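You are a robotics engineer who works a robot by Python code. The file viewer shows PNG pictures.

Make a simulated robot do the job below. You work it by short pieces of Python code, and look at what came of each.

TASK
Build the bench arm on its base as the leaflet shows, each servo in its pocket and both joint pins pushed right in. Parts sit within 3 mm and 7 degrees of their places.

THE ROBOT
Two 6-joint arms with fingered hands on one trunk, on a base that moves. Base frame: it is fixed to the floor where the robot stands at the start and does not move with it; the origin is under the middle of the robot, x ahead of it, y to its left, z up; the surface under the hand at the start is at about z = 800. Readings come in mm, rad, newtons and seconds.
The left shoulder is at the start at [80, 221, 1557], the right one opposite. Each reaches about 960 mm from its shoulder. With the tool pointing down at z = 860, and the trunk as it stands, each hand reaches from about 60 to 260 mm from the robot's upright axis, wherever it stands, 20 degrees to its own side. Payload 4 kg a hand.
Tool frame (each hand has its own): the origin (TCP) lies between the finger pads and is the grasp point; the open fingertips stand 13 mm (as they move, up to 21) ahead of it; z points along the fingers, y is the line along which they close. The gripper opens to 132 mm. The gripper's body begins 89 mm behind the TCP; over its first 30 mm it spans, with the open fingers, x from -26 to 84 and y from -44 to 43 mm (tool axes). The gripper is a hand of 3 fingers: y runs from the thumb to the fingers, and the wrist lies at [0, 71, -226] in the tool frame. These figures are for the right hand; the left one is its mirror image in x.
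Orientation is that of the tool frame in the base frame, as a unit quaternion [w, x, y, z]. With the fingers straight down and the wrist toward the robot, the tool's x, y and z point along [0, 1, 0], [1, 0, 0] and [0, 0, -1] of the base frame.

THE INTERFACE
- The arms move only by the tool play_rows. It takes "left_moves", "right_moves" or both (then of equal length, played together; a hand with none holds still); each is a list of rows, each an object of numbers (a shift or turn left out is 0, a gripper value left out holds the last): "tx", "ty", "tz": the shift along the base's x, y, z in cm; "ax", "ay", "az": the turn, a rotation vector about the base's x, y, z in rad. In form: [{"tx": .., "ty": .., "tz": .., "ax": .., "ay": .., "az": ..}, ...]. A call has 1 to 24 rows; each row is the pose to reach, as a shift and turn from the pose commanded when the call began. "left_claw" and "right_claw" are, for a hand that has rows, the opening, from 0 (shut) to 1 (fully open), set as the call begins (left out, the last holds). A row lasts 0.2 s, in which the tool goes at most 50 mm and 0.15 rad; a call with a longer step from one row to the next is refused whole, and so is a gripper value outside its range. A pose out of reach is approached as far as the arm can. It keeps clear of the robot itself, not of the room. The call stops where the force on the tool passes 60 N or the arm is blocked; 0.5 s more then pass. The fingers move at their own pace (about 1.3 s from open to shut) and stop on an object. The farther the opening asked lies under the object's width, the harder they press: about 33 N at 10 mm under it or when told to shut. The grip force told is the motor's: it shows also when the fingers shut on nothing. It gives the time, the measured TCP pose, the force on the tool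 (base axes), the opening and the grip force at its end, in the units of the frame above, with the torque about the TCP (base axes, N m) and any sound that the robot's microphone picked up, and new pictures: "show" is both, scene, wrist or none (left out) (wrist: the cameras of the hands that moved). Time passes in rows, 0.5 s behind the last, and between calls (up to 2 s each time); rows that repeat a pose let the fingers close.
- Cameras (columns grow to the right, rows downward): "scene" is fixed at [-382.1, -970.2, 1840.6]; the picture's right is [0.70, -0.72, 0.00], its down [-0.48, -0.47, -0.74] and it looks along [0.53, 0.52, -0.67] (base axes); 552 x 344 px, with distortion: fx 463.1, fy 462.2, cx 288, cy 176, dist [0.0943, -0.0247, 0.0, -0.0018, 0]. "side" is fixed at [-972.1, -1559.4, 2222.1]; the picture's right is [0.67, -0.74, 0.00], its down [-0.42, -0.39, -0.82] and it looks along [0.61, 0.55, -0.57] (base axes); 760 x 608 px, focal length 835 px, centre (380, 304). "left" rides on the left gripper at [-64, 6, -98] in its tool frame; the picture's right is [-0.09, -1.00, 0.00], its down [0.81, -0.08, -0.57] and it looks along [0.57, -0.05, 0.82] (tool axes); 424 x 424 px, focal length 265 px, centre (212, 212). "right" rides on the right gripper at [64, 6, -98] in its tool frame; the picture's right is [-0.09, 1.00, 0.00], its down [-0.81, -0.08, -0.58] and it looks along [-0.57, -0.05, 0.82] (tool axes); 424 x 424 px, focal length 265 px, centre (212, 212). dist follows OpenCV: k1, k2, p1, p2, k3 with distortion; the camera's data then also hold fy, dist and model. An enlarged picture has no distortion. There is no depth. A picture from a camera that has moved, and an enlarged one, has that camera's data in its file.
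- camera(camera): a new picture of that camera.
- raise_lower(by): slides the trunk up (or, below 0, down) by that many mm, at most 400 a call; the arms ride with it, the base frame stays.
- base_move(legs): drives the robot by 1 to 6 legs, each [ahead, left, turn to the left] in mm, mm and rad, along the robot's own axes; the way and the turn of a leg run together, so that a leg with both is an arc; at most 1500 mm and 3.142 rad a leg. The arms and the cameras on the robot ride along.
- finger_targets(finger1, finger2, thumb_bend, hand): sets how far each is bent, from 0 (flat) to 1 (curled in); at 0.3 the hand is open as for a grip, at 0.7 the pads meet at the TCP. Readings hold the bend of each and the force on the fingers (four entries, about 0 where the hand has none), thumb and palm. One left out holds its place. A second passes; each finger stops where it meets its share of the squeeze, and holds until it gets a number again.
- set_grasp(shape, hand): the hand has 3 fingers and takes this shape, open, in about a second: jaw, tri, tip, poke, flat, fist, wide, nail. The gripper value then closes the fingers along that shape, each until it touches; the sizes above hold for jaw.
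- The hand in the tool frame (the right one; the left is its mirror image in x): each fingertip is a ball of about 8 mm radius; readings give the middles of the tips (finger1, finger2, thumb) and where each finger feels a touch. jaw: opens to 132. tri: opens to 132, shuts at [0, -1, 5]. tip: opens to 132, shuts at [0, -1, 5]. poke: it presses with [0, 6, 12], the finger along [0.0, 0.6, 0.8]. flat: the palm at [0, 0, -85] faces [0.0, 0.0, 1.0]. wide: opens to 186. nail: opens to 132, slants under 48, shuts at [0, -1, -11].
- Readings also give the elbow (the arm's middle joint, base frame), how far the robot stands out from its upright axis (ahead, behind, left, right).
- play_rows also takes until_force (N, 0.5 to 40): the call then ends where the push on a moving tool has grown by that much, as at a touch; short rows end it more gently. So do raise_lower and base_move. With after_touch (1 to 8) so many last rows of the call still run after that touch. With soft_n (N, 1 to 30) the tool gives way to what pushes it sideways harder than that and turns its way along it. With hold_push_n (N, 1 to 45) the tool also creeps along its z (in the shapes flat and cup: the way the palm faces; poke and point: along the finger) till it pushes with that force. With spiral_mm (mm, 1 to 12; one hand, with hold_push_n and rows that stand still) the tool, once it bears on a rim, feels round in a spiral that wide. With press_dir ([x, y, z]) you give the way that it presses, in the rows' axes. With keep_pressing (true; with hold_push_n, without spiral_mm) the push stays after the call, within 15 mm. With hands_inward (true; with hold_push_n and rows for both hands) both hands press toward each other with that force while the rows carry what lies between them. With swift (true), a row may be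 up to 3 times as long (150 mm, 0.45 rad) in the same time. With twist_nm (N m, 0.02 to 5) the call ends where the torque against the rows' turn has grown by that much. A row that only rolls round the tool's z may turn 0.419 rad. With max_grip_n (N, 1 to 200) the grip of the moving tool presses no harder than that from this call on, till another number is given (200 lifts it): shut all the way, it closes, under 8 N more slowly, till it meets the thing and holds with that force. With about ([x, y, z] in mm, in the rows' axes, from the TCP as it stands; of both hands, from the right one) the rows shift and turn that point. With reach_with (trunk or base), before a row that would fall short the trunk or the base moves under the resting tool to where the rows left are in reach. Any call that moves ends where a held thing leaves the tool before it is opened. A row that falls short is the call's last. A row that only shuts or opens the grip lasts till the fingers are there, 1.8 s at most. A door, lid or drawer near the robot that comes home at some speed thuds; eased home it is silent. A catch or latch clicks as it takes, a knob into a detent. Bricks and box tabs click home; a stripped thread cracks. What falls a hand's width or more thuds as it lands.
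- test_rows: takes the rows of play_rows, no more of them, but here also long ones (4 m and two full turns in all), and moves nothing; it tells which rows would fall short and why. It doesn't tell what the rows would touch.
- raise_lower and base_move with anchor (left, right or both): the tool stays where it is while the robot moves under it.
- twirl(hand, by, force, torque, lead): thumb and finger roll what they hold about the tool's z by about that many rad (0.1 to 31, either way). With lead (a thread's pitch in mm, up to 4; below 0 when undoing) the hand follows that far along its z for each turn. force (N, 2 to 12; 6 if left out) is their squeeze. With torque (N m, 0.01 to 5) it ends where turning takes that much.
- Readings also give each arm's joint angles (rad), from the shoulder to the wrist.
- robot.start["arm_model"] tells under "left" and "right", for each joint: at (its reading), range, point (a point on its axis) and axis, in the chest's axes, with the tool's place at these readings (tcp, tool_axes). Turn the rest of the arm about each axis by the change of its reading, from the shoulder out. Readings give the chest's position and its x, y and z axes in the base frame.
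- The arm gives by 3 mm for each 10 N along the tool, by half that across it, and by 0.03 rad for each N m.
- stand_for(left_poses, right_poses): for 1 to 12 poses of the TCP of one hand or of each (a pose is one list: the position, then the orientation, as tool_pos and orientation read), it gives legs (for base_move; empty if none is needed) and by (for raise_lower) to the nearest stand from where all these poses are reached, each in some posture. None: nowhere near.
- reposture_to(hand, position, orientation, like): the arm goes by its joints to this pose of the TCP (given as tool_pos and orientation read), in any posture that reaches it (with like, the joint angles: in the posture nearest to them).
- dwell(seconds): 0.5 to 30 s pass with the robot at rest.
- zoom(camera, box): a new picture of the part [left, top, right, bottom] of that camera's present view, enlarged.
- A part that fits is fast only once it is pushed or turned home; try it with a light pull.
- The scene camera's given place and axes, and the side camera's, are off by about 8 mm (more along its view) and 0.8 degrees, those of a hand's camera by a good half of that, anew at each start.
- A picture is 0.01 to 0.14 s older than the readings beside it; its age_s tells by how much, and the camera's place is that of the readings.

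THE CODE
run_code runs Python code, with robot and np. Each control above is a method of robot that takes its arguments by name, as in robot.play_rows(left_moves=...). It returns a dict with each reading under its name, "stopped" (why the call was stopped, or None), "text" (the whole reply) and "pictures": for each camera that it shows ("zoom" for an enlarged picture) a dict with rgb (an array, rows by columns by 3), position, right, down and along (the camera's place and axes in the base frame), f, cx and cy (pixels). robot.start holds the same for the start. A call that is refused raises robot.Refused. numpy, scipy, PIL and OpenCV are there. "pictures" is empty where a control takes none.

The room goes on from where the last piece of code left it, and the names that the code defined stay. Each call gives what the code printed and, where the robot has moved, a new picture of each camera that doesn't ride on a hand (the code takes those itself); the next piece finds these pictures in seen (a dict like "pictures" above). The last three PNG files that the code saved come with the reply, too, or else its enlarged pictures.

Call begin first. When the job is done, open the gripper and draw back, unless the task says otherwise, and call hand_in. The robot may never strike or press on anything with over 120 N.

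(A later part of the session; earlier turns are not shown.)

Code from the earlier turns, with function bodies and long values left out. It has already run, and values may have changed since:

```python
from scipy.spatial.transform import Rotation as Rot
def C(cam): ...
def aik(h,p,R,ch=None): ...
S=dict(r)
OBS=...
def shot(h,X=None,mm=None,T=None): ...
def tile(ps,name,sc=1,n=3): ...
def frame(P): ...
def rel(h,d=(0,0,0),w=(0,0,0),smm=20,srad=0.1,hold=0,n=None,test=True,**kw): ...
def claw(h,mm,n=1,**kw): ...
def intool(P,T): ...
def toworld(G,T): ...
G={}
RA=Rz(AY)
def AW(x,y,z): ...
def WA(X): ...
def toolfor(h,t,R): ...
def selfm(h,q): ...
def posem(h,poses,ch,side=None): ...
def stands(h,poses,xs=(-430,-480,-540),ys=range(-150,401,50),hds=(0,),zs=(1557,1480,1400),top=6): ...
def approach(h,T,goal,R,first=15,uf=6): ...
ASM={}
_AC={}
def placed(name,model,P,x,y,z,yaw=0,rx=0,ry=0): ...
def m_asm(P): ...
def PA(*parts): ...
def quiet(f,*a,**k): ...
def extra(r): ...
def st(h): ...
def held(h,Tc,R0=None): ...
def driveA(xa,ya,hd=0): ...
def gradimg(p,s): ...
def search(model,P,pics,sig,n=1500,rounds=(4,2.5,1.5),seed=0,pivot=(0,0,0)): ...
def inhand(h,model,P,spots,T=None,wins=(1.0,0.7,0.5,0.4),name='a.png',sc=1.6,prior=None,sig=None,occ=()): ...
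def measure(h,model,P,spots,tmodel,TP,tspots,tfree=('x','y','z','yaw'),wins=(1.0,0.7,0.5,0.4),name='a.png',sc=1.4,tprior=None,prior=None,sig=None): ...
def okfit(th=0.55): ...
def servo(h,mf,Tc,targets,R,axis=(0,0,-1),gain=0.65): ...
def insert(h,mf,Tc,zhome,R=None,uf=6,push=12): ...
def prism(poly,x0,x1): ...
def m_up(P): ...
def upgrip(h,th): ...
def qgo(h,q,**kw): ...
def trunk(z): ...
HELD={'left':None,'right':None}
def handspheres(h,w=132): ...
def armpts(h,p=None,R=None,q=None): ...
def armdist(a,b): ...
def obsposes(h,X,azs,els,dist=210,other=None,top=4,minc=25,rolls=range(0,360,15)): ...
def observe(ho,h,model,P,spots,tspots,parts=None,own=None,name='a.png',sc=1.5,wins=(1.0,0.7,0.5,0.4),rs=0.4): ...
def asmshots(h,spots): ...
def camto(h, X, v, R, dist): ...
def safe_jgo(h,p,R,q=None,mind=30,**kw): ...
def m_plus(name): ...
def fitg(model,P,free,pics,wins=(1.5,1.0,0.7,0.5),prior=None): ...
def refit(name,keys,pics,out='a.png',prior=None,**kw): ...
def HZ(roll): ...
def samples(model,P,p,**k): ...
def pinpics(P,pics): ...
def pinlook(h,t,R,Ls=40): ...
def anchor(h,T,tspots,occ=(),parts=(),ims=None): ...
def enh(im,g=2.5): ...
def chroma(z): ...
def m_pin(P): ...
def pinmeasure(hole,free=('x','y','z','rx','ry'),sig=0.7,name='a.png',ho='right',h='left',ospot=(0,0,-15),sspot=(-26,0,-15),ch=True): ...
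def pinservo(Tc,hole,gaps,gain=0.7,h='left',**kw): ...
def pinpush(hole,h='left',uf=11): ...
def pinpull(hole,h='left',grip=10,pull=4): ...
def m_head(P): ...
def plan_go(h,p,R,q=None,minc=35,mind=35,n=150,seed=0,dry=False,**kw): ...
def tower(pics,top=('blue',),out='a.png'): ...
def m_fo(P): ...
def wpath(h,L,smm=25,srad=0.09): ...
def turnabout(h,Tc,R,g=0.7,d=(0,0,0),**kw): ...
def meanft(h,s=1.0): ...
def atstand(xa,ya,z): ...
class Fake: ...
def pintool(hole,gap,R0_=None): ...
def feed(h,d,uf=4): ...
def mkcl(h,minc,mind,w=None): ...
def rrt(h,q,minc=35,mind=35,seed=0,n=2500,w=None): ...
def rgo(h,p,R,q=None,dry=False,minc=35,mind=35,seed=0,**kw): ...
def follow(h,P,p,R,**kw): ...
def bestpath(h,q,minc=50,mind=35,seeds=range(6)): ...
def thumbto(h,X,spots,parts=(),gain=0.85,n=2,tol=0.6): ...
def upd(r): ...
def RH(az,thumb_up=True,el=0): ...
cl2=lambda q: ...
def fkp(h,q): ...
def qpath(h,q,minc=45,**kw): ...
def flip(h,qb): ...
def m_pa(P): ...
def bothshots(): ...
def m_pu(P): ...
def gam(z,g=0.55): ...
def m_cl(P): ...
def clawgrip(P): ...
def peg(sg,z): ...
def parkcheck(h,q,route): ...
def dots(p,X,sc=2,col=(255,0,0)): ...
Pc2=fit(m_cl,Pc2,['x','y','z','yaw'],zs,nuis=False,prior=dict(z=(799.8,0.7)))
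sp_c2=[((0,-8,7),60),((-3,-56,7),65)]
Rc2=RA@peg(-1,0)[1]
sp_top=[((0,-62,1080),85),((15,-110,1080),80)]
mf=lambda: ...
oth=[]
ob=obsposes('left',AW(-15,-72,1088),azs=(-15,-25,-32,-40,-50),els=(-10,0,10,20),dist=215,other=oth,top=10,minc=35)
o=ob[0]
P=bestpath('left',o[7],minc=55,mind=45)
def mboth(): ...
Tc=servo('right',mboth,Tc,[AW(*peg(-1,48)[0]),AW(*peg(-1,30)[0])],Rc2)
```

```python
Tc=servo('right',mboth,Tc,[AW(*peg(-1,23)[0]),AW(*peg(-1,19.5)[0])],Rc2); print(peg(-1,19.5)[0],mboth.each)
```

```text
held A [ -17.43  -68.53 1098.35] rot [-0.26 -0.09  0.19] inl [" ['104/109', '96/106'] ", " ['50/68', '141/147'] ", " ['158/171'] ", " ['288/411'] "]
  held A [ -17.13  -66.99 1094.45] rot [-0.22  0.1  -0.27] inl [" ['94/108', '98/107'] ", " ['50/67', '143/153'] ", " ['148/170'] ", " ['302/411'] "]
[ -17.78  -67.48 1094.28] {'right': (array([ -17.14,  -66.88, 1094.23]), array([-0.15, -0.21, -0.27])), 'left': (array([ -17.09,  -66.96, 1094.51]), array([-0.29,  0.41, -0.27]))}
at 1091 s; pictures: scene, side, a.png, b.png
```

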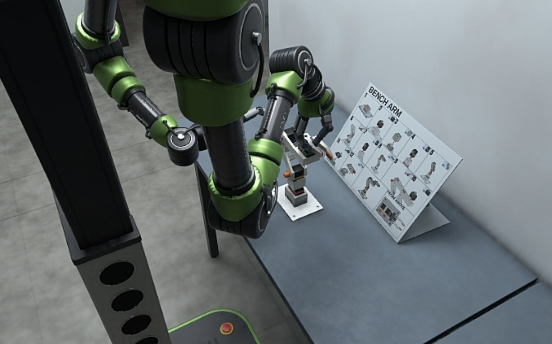

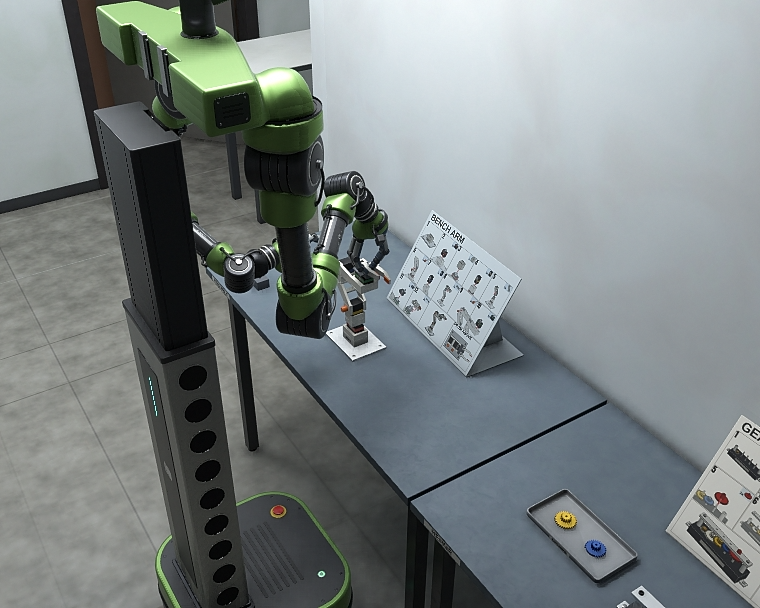

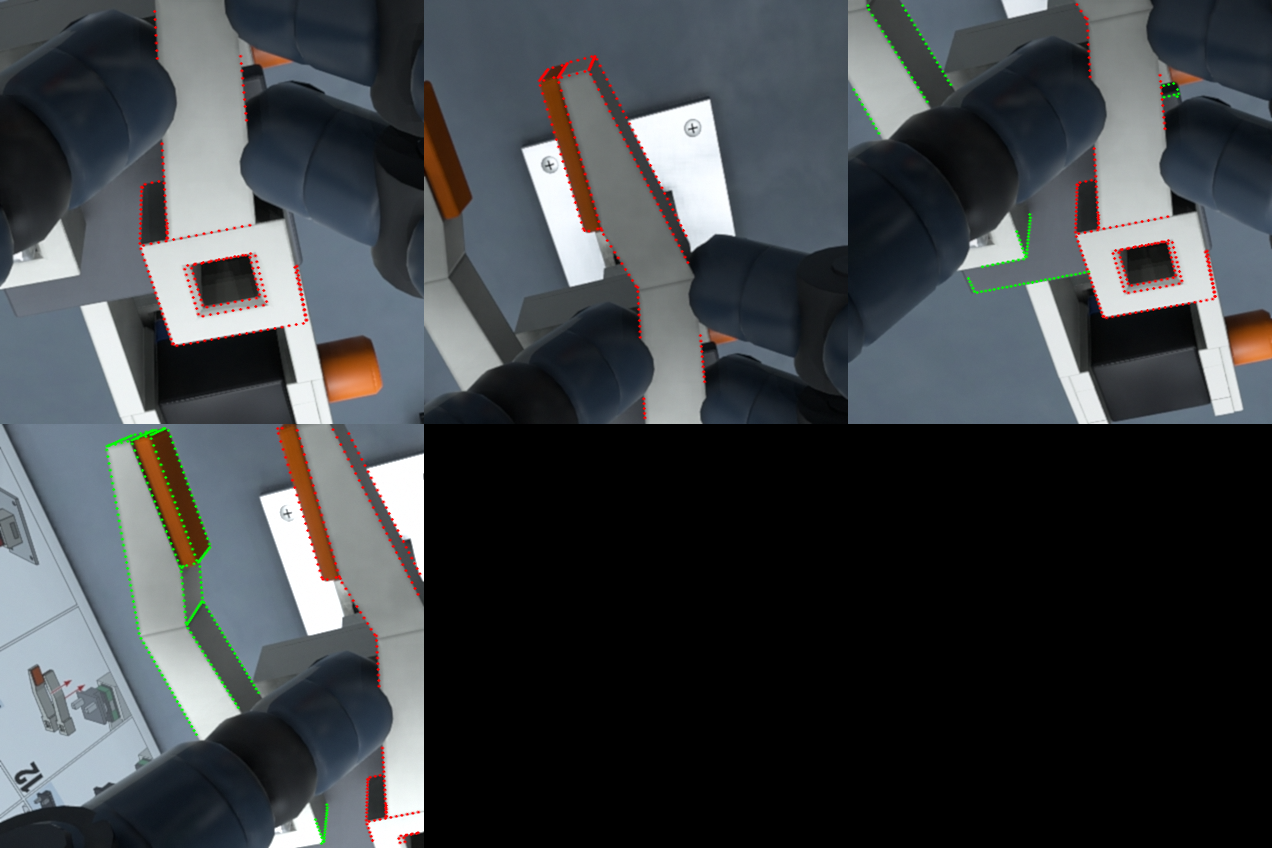

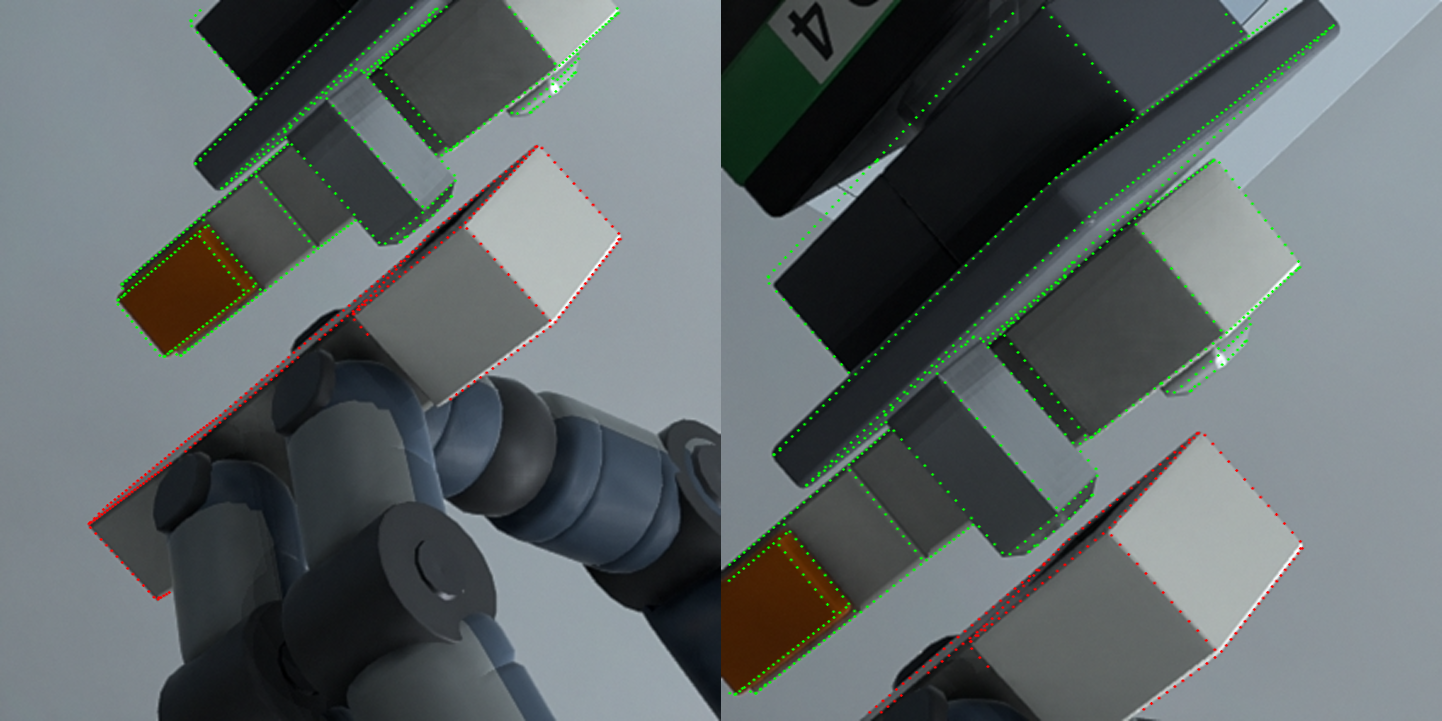

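```python
ax_=Rc2[:,2]
rel('right',RA@[-0.45,-0.25,-0.5],hold=2); Tc=quiet(mboth); held('right',Tc,Rc2)
t,R=toworld(G['right'],Tc); e=WA(t)-peg(-1,WA(t)[2]-peg(-1,0)[0][2])[0]; print('err',e)
f0,t0_=meanft('right',1.0)
if np.linalg.norm(e[:2])<0.9:
    rel('right',-ax_*7-RA@np.r_[e[:2]*0.5,0],smm=1.5,until_force=2.5,hold=1); print(S['stopped']); f,t_=meanft('right',0.6); print(f-f0,t_-t0_)
    Tc=quiet(mboth); held('right',Tc,Rc2); print(mboth.each)
```

```text
held A [ -17.68  -67.22 1093.85] rot [-0.13  0.02 -0.34] inl [" ['102/108', '97/106'] ", " ['46/65', '133/149'] ", " ['152/174'] ", " ['303/411'] "]
err [0.11 0.24 0.01]
  meanF_A [-0.1  -0.23 -0.07] T_A [-0.005, -0.022, -0.01]
None
  meanF_A [-0.11 -0.36  0.18] T_A [0.003, -0.01, 0.03]
[-0.01 -0.13  0.25] [0.01 0.01 0.04]
  held A [ -18.37  -67.87 1085.81] rot [-0.8  -0.45 -0.17] inl [" ['103/108', '99/106'] ", " ['56/87', '152/167'] ", " ['131/156'] ", " ['222/369'] "]
{'right': (array([ -18.23,  -67.61, 1085.62]), array([-0.8 , -0.57, -0.4 ])), 'left': (array([ -19.02,  -67.5 , 1085.78]), array([-0.8 , -0.33,  0.06]))}
at 1095 s; pictures: scene, side, a.png, b.png
```

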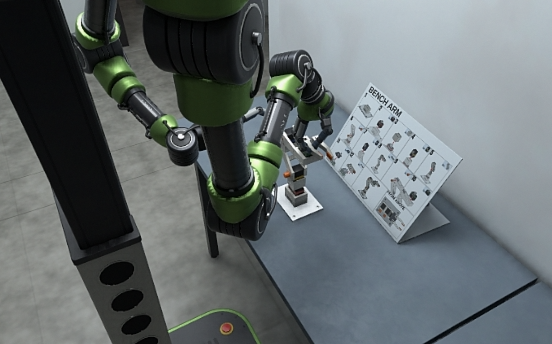

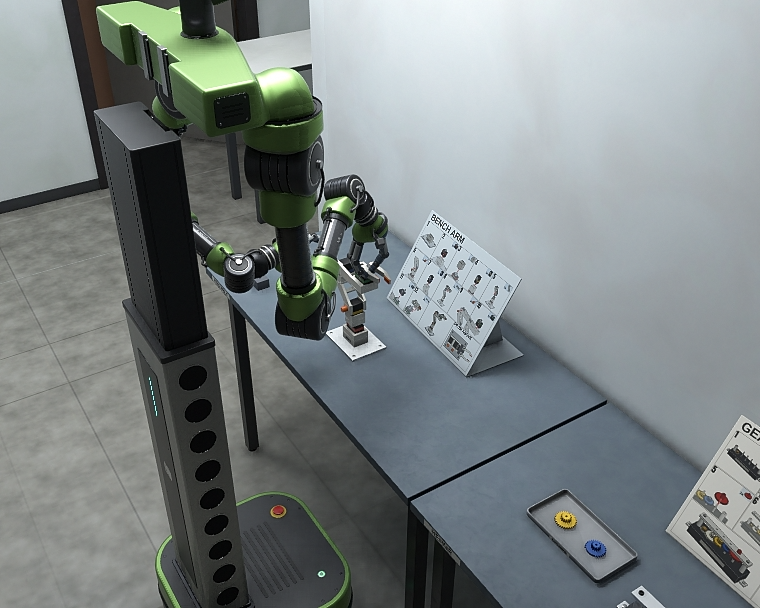

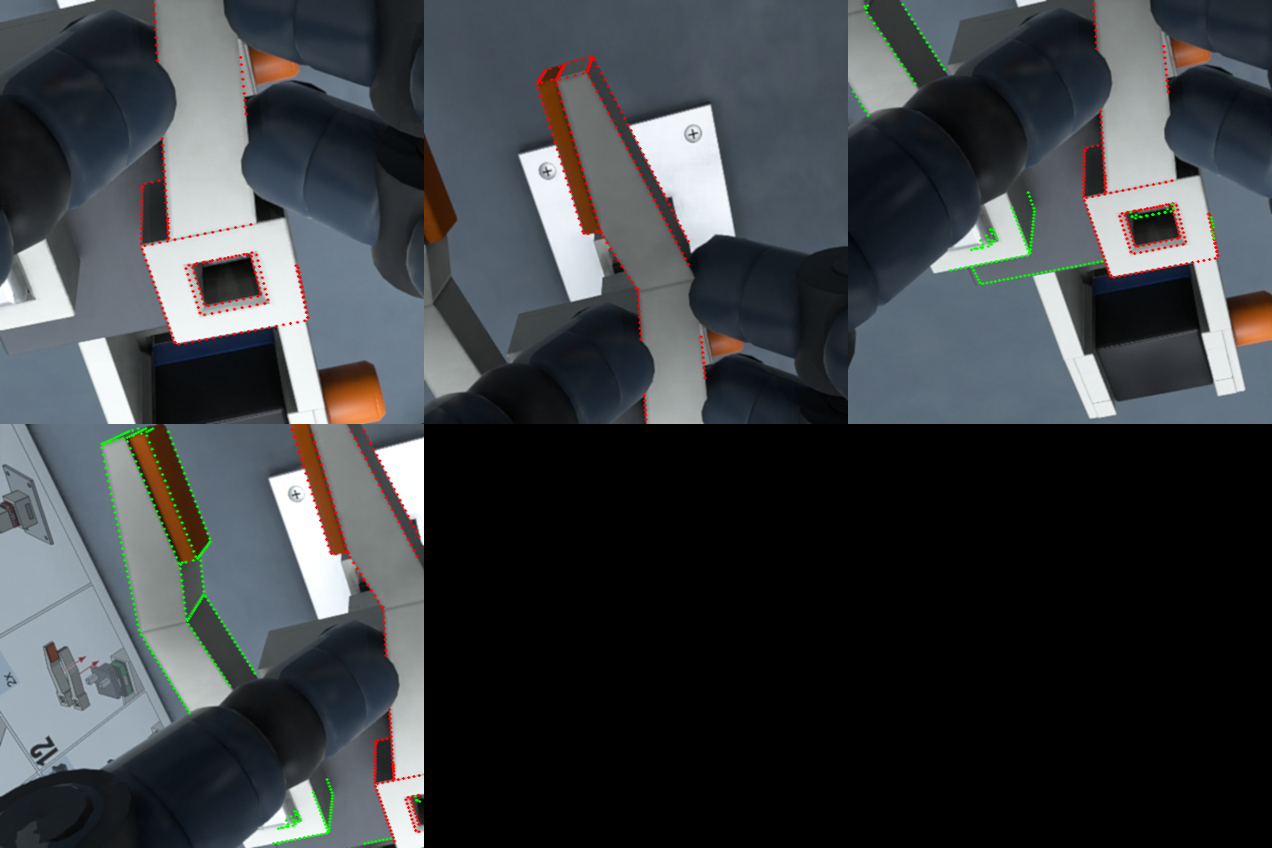

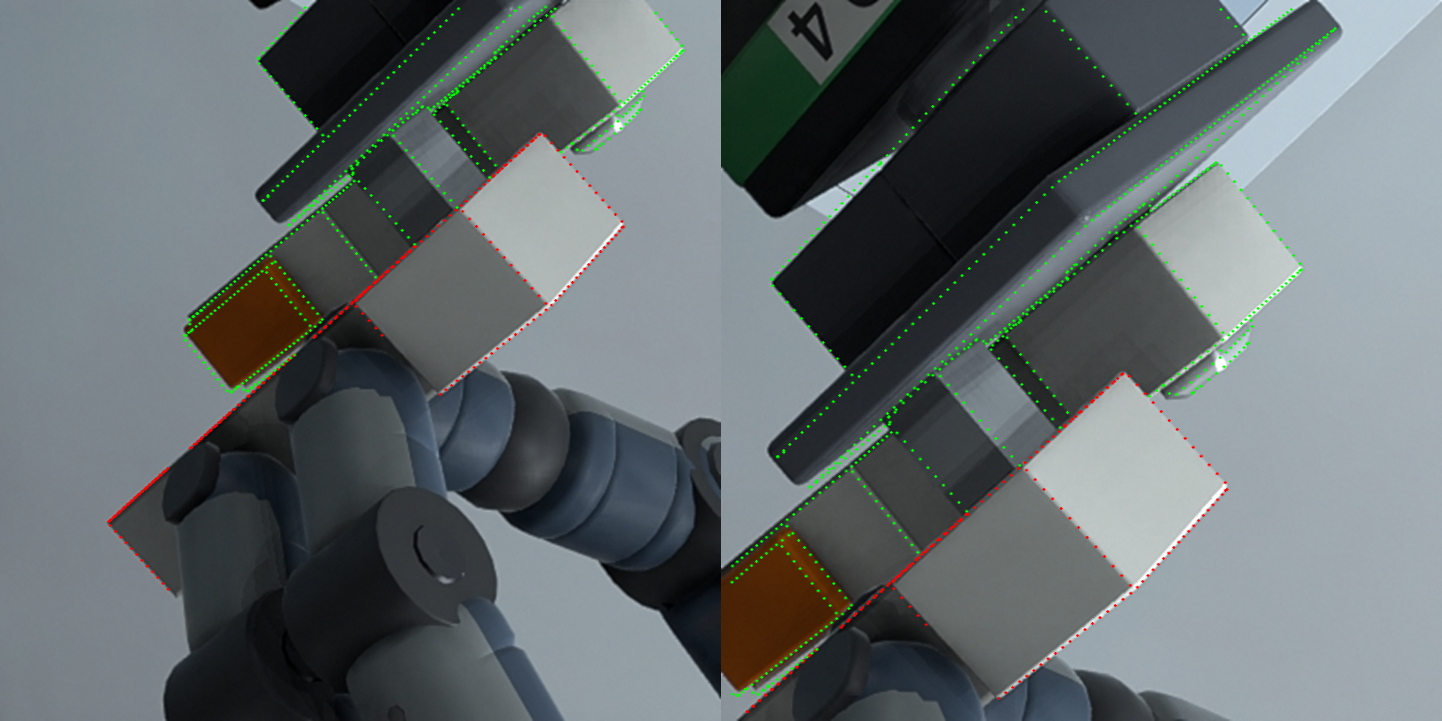

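```python
rel('right',-ax_*7+RA@[0.2,0.2,0],smm=1.5,until_force=2.5,hold=1); print(S['stopped']); f,t_=meanft('right',0.6); print(f-f0,t_-t0_)
Tc=quiet(mboth); held('right',Tc,Rc2); print(mboth.each)
t,R=toworld(G['right'],Tc); gap=WA(t)[2]-peg(-1,0)[0][2]; print('gap',gap)
if not S['stopped'] and abs(f-f0).max()<1.5:
    rel('right',-ax_*(gap+0.9),smm=0.6,until_force=2.0,hold=1); print(S['stopped']); f,t_=meanft('right',0.8); print(f-f0,t_-t0_)
    Tc=quiet(mboth); held('right',Tc,Rc2); print(mboth.each)
```

```text
None
  meanF_A [-0.17 -0.06 -0.07] T_A [0.003, -0.01, -0.02]
[-0.07  0.18  0.  ] [ 0.01  0.01 -0.01]
  held A [ -18.22  -67.44 1079.96] rot [-0.59 -0.22  0.08] inl [" ['100/107', '98/107'] ", " ['98/138', '165/192'] ", " ['103/114'] ", " ['216/317'] "]
{'right': (array([ -18.17,  -67.18, 1079.81]), array([-0.4 , -0.42, -0.34])), 'left': (array([ -17.8 ,  -67.87, 1079.89]), array([-0.79, -0.02,  0.51]))}
gap 5.1685970466453455
None
  meanF_A [-0.38 -0.17  0.42] T_A [0.043, 0.032, 0.0]
[-0.27  0.06  0.49] [0.05 0.05 0.01]
  held A [ -18.05  -67.16 1074.92] rot [ 0.68 -0.99 -0.27] inl [" ['97/97', '97/106'] ", " ['114/172', '176/228'] ", " ['87/91'] ", " ['170/254'] "]
{'right': (array([ -17.97,  -66.7 , 1074.52]), array([ 0.78, -1.19, -0.68])), 'left': (array([ -17.79,  -67.49, 1074.87]), array([ 0.57, -0.79,  0.14]))}
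at 1100 s; pictures: scene, side, a.png, b.png
```

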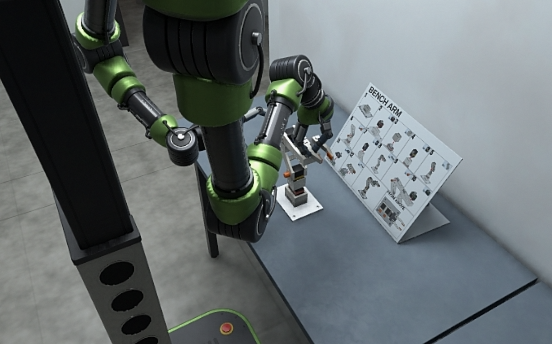

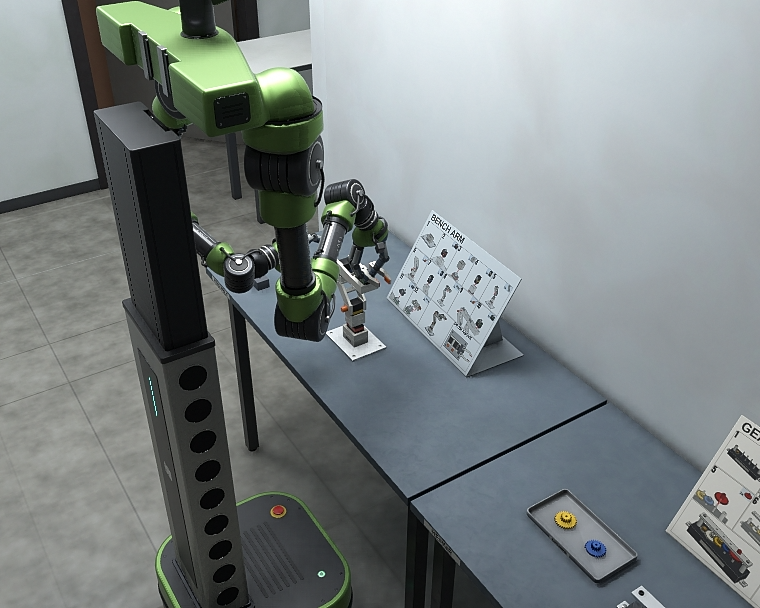

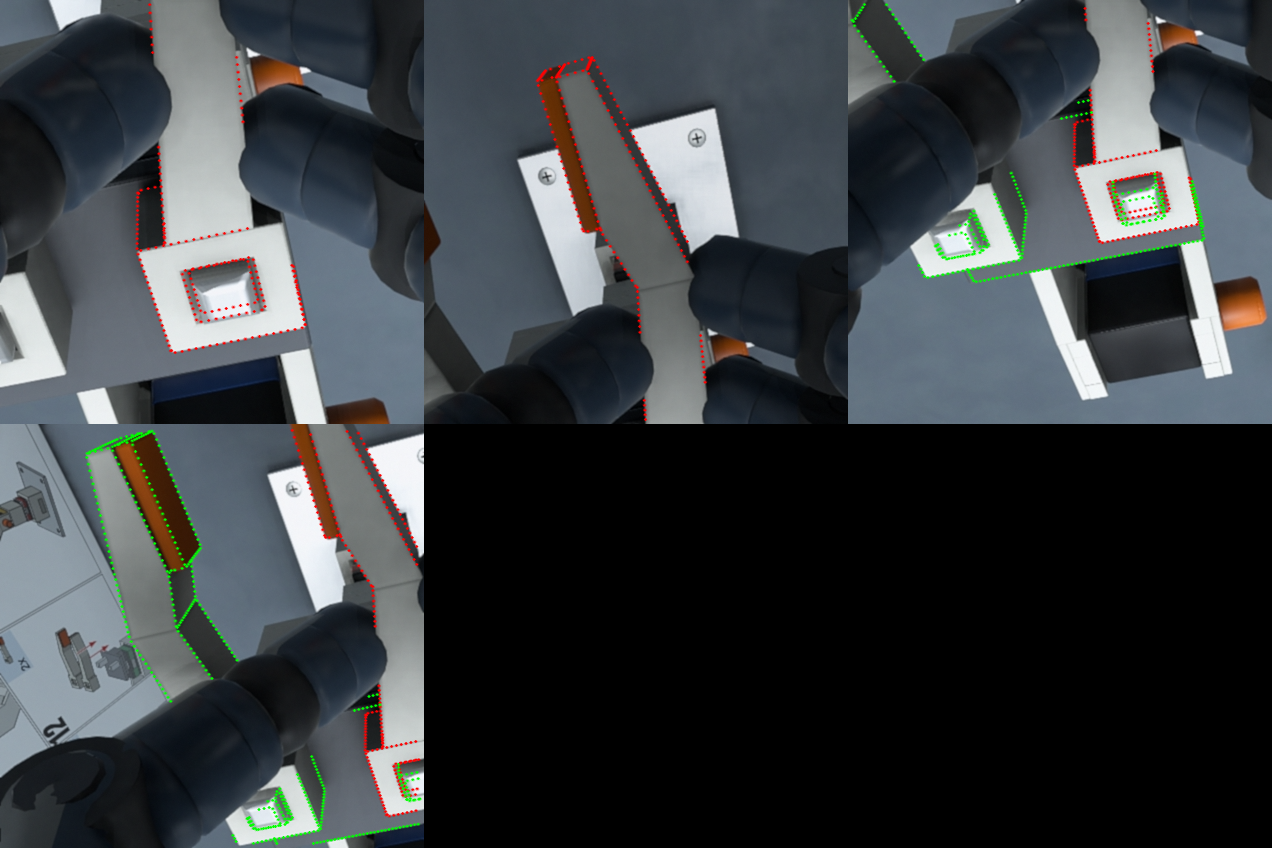

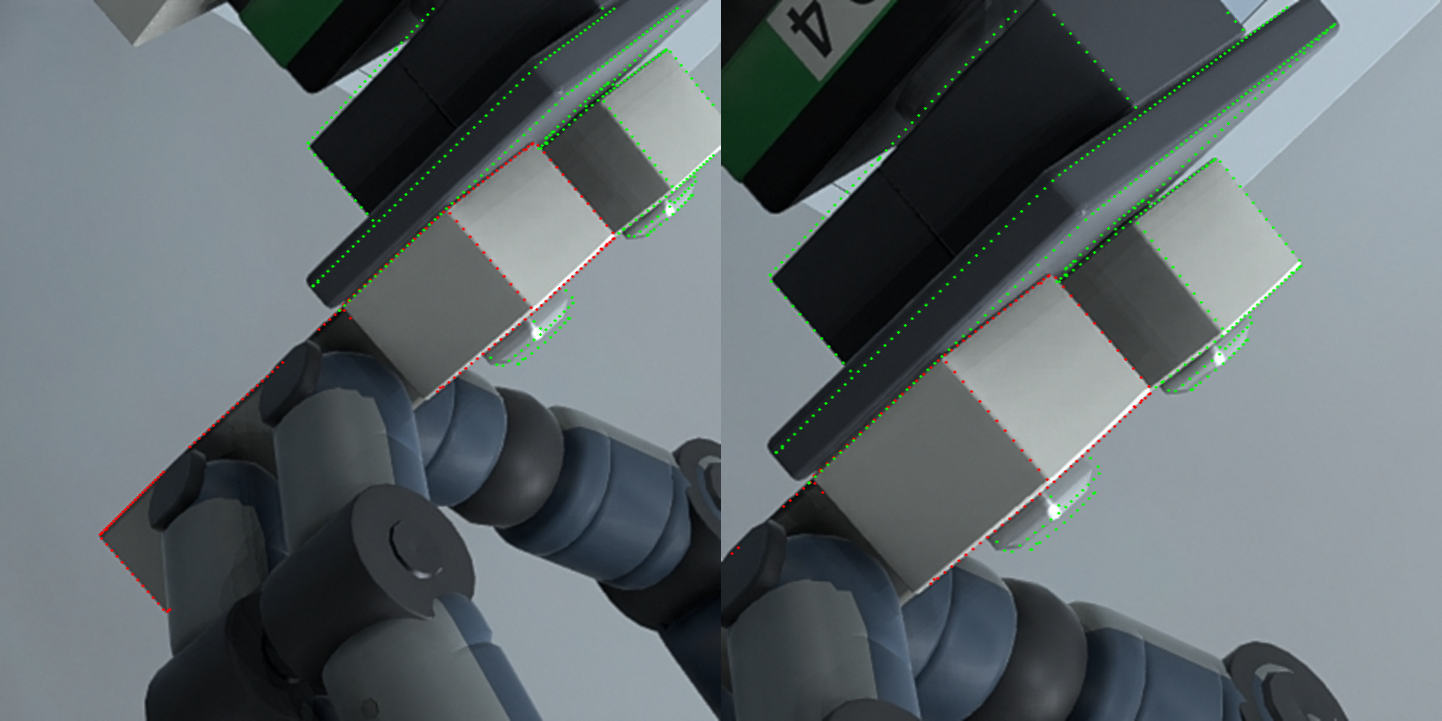

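```python
claw('right',0,3,max_grip_n=3); claw('right',17,5); st('right'); f,t_=meanft('right',0.8); print(f-f0,t_-t0_)
print(S['right_fingertips'],S.get('right_touch'),S['right_finger forces'])
Tc=quiet(mboth); held('right',Tc,Rc2); print(mboth.each)
```

```text
right pos [ 313.1 -344.5 1085.3] A [ -20.59 -101.69 1085.3 ] yaw 156.9 z [-0.054, 0.02, -0.998] F_A [1.31 0.14 0.1 ] T [-0.01, 0.0, 0.04] w 17.1 gf 0.0 q [-0.76  0.02  0.    2.01 -0.49 -1.58 -2.37]
  meanF_A [ 0.25 -0.47  0.01] T_A [0.044, -0.009, -0.02]
[ 0.35 -0.24  0.08] [ 0.05  0.01 -0.01]
[[11.4, 16.9, 5.0], [-11.9, 16.8, 4.6], [-0.2, -17.1, 3.7]] [[11.4, 5.5, 5.4], [-11.5, 6.0, 5.3], [0.0, -4.0, 3.9]] [0.1, 0.0, 0.1, 0.0, 0.0, 0.0]
  held A [ -18.03  -67.01 1075.18] rot [ 3.12 -1.6  -0.22] inl [" ['134/136', '119/132'] ", " ['131/246', '204/286'] ", " ['103/107'] ", " ['174/257'] "]
{'right': (array([ -17.84,  -66.7 , 1075.14]), array([ 3.22, -1.86, -0.61])), 'left': (array([ -18.49,  -66.93, 1075.06]), array([ 3.02, -1.35,  0.17]))}
at 1104 s; pictures: scene, side, a.png, b.png
```

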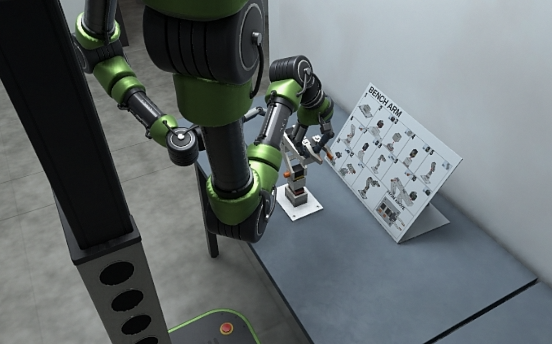

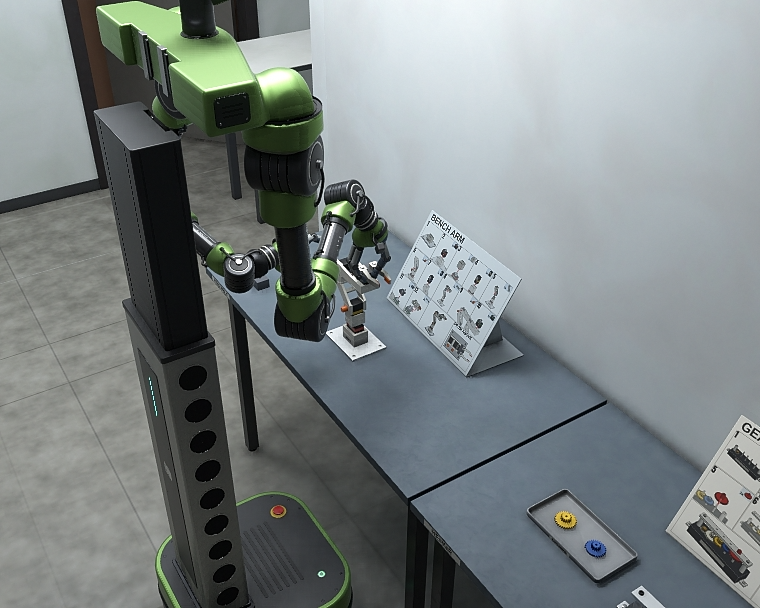

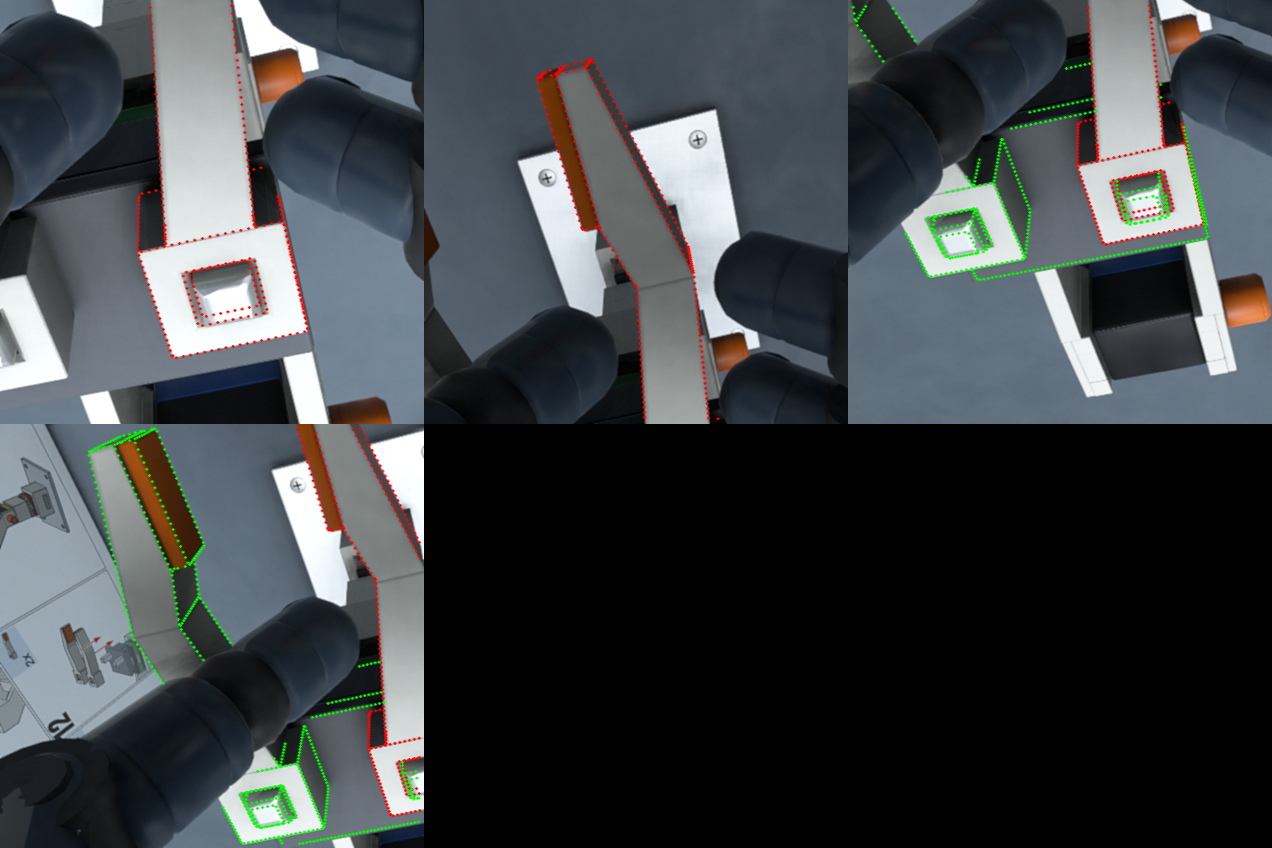

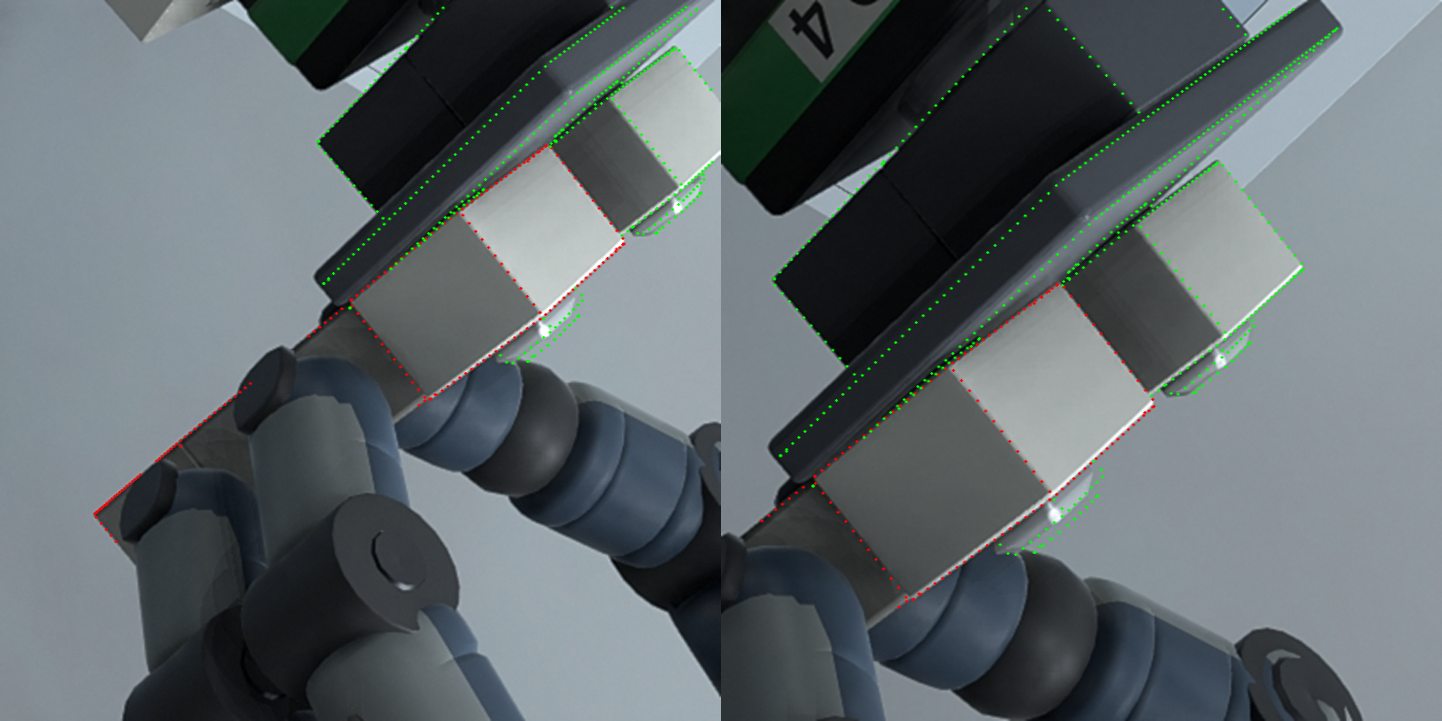

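```python
t,R=toworld(G['right'],Tc); e=Rot.from_matrix(RA.T@R).as_euler('xyz',degrees=True); print(WA(t),e)
placed('claw2',m_cl,Pc2,*WA(t),yaw=e[2],rx=e[0],ry=e[1]); HELD['right']=None
rel('right',(0,0,24),smm=4,until_force=2.5); print(S['stopped']); rel('right',(0,0,36),smm=15,hold=1); claw('right',90,4); st('right')
t,R=frame(ASM['claw2'][1])
pts=[AW(*(t+R@np.array([-x,y,z]))) for (x,y) in[(-10,10),(10,10),(-10,-10),(10,-10),(-4,-22),(7,-22),(-2,-34),(9,-34),(1,-46),(10,-46),(-5,-57),(7,-57),(-5,-67),(5,-67),(-5,-78),(2,-78)] for z in(0,14)]
OBS['asm']=np.vstack([OBS['asm'],pts])
pics=asmshots('right',[((0,-62,1080),85),((0,-112,1078),90),((0,-10,1040),130)])+asmshots('left',[((0,-58,1070),80),((-5,-110,1080),90),((0,0,1030),130)])
keys=['x','y','z','yaw','rx','ry']
for name in ['palm','claw1','claw2','green','palm','claw1','claw2']:
    quiet(refit,name,keys,pics,out=None); print(name,{k:round(float(ASM[name][1][k]),2) for k in keys})
P=refit('claw2',keys,pics)
```

```text
[ -18.03  -67.01 1075.18] [ 4.35 -0.26 -0.65]
None
right pos [ 313.4 -344.  1145.9] A [ -20.43 -101.13 1145.9 ] yaw 156.9 z [-0.058, 0.026, -0.998] F_A [-0.26 -0.59  0.  ] T [-0.01, 0.03, 0.01] w 91.3 gf 0.1 q [-0.75  0.09  0.    2.11 -0.49 -1.75 -2.45]
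palm {'x': -0.21, 'y': -49.1, 'z': 1074.93, 'yaw': -0.82, 'rx': 0.27, 'ry': 0.78}
claw1 {'x': 17.76, 'y': -68.04, 'z': 1074.5, 'yaw': -0.48, 'rx': 4.37, 'ry': -0.16}
claw2 {'x': -18.04, 'y': -68.03, 'z': 1075.14, 'yaw': -0.51, 'rx': 3.94, 'ry': -0.15}
green {'x': 0.69, 'y': -49.89, 'z': 1018.5, 'yaw': -0.81, 'rx': 0.51, 'ry': -0.1}
palm {'x': -0.19, 'y': -49.68, 'z': 1074.79, 'yaw': -0.65, 'rx': -0.93, 'ry': 0.01}
claw1 {'x': 17.76, 'y': -68.18, 'z': 1074.59, 'yaw': -0.37, 'rx': 4.58, 'ry': -0.1}
claw2 {'x': -18.01, 'y': -68.1, 'z': 1075.11, 'yaw': -0.47, 'rx': 4.24, 'ry': -0.03}
p_x=-18.01±0.04 p_y=-68.10±0.05 p_z=1075.11±0.04 p_yaw=-0.47±0.04 p_rx=4.24±0.07 p_ry=-0.03±0.17 | inl ['774/1162', '659/900', '781/1195', '350/574', '242/350', '442/997'] nuis 5.4
at 1108 s; pictures: scene, side, a.png
```

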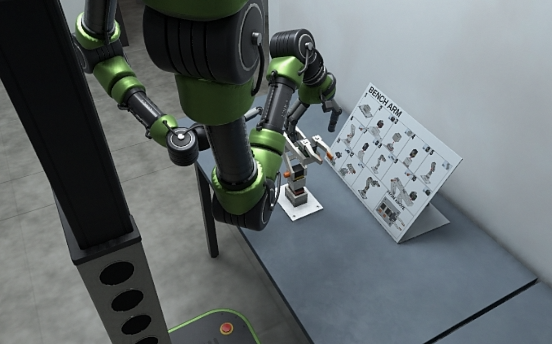

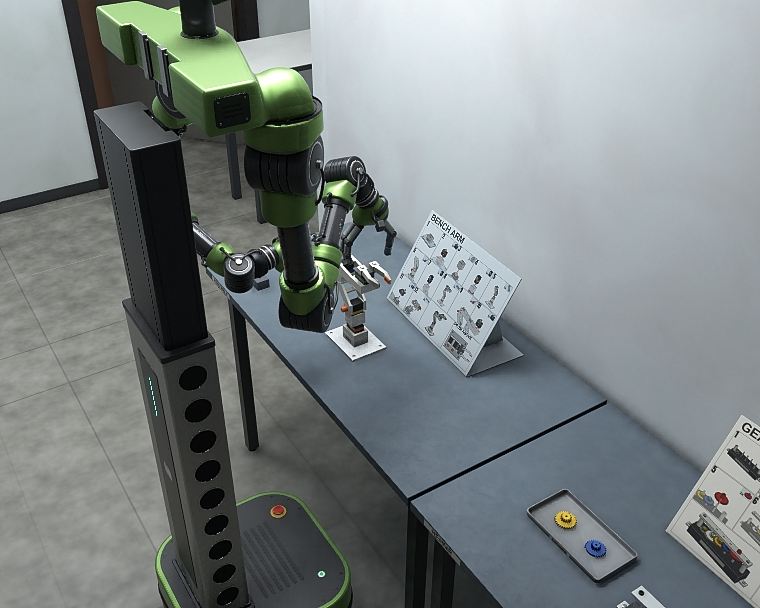

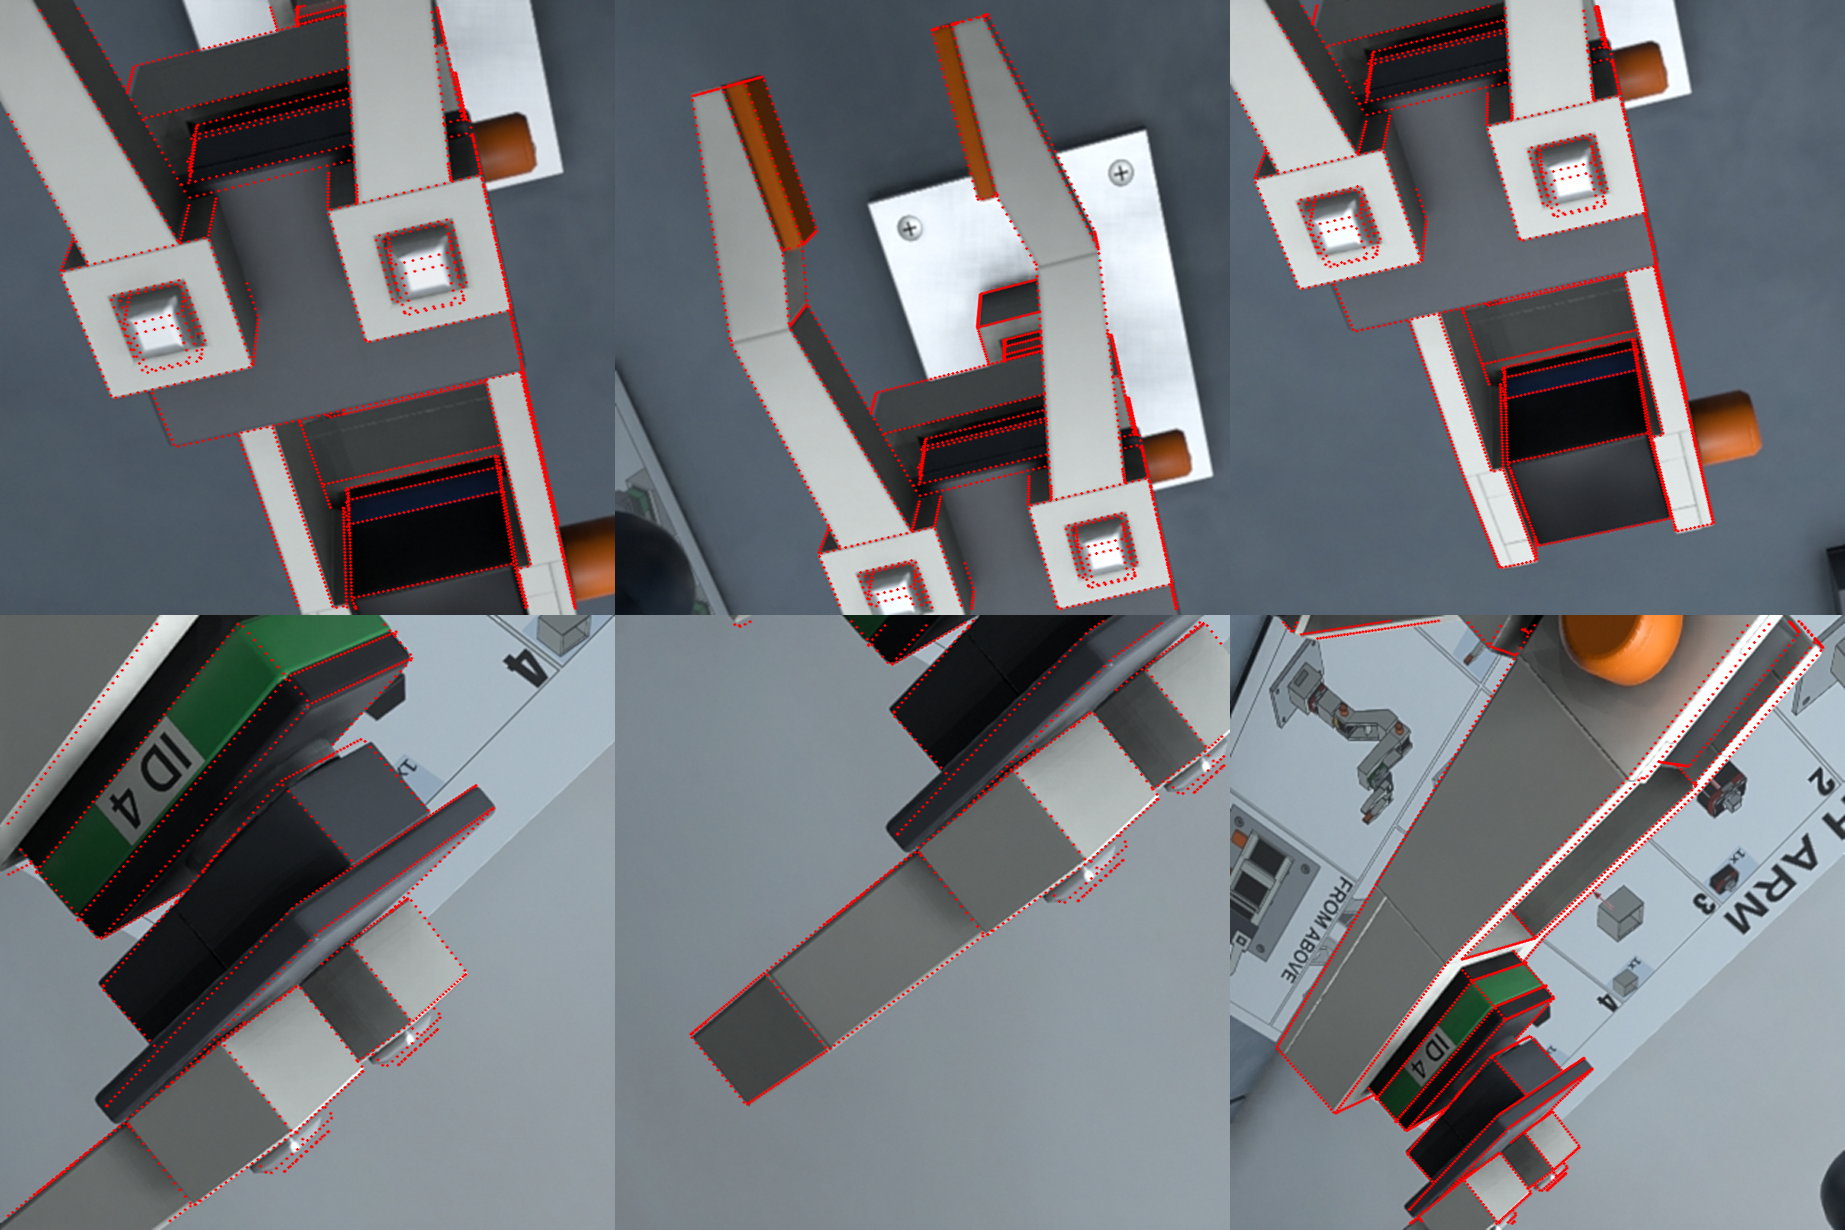

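```python
ASM['palm'][1].update(x=-0.2,y=-49.9,z=1075.0,yaw=-0.5,rx=2.0,ry=0.3); _AC.clear()
quiet(refit,'palm',keys,pics,out=None,wins=(0.6,0.5,0.4)); print({k:round(float(ASM['palm'][1][k]),2) for k in keys},quiet.out[-100:])
a=robot.zoom(camera='side',box=[440,265,515,325])['pictures']['zoom']['rgb']
b=robot.zoom(camera='side',box=[385,280,460,340])['pictures']['zoom']['rgb']
tile([a,b],'a.png')
c=robot.zoom(camera='left',box=[90,0,230,140])['pictures']['zoom']['rgb']
tile([c],'b.png')
```

```text
{'x': -0.15, 'y': -49.59, 'z': 1075.05, 'yaw': -0.78, 'rx': 0.91, 'ry': 0.68} p_ry=0.68±0.08 | inl ['774/1135', '653/899', '774/1169', '375/584', '255/360', '426/1017'] nuis 5.3
at 1108 s; pictures: a.png, b.png
```

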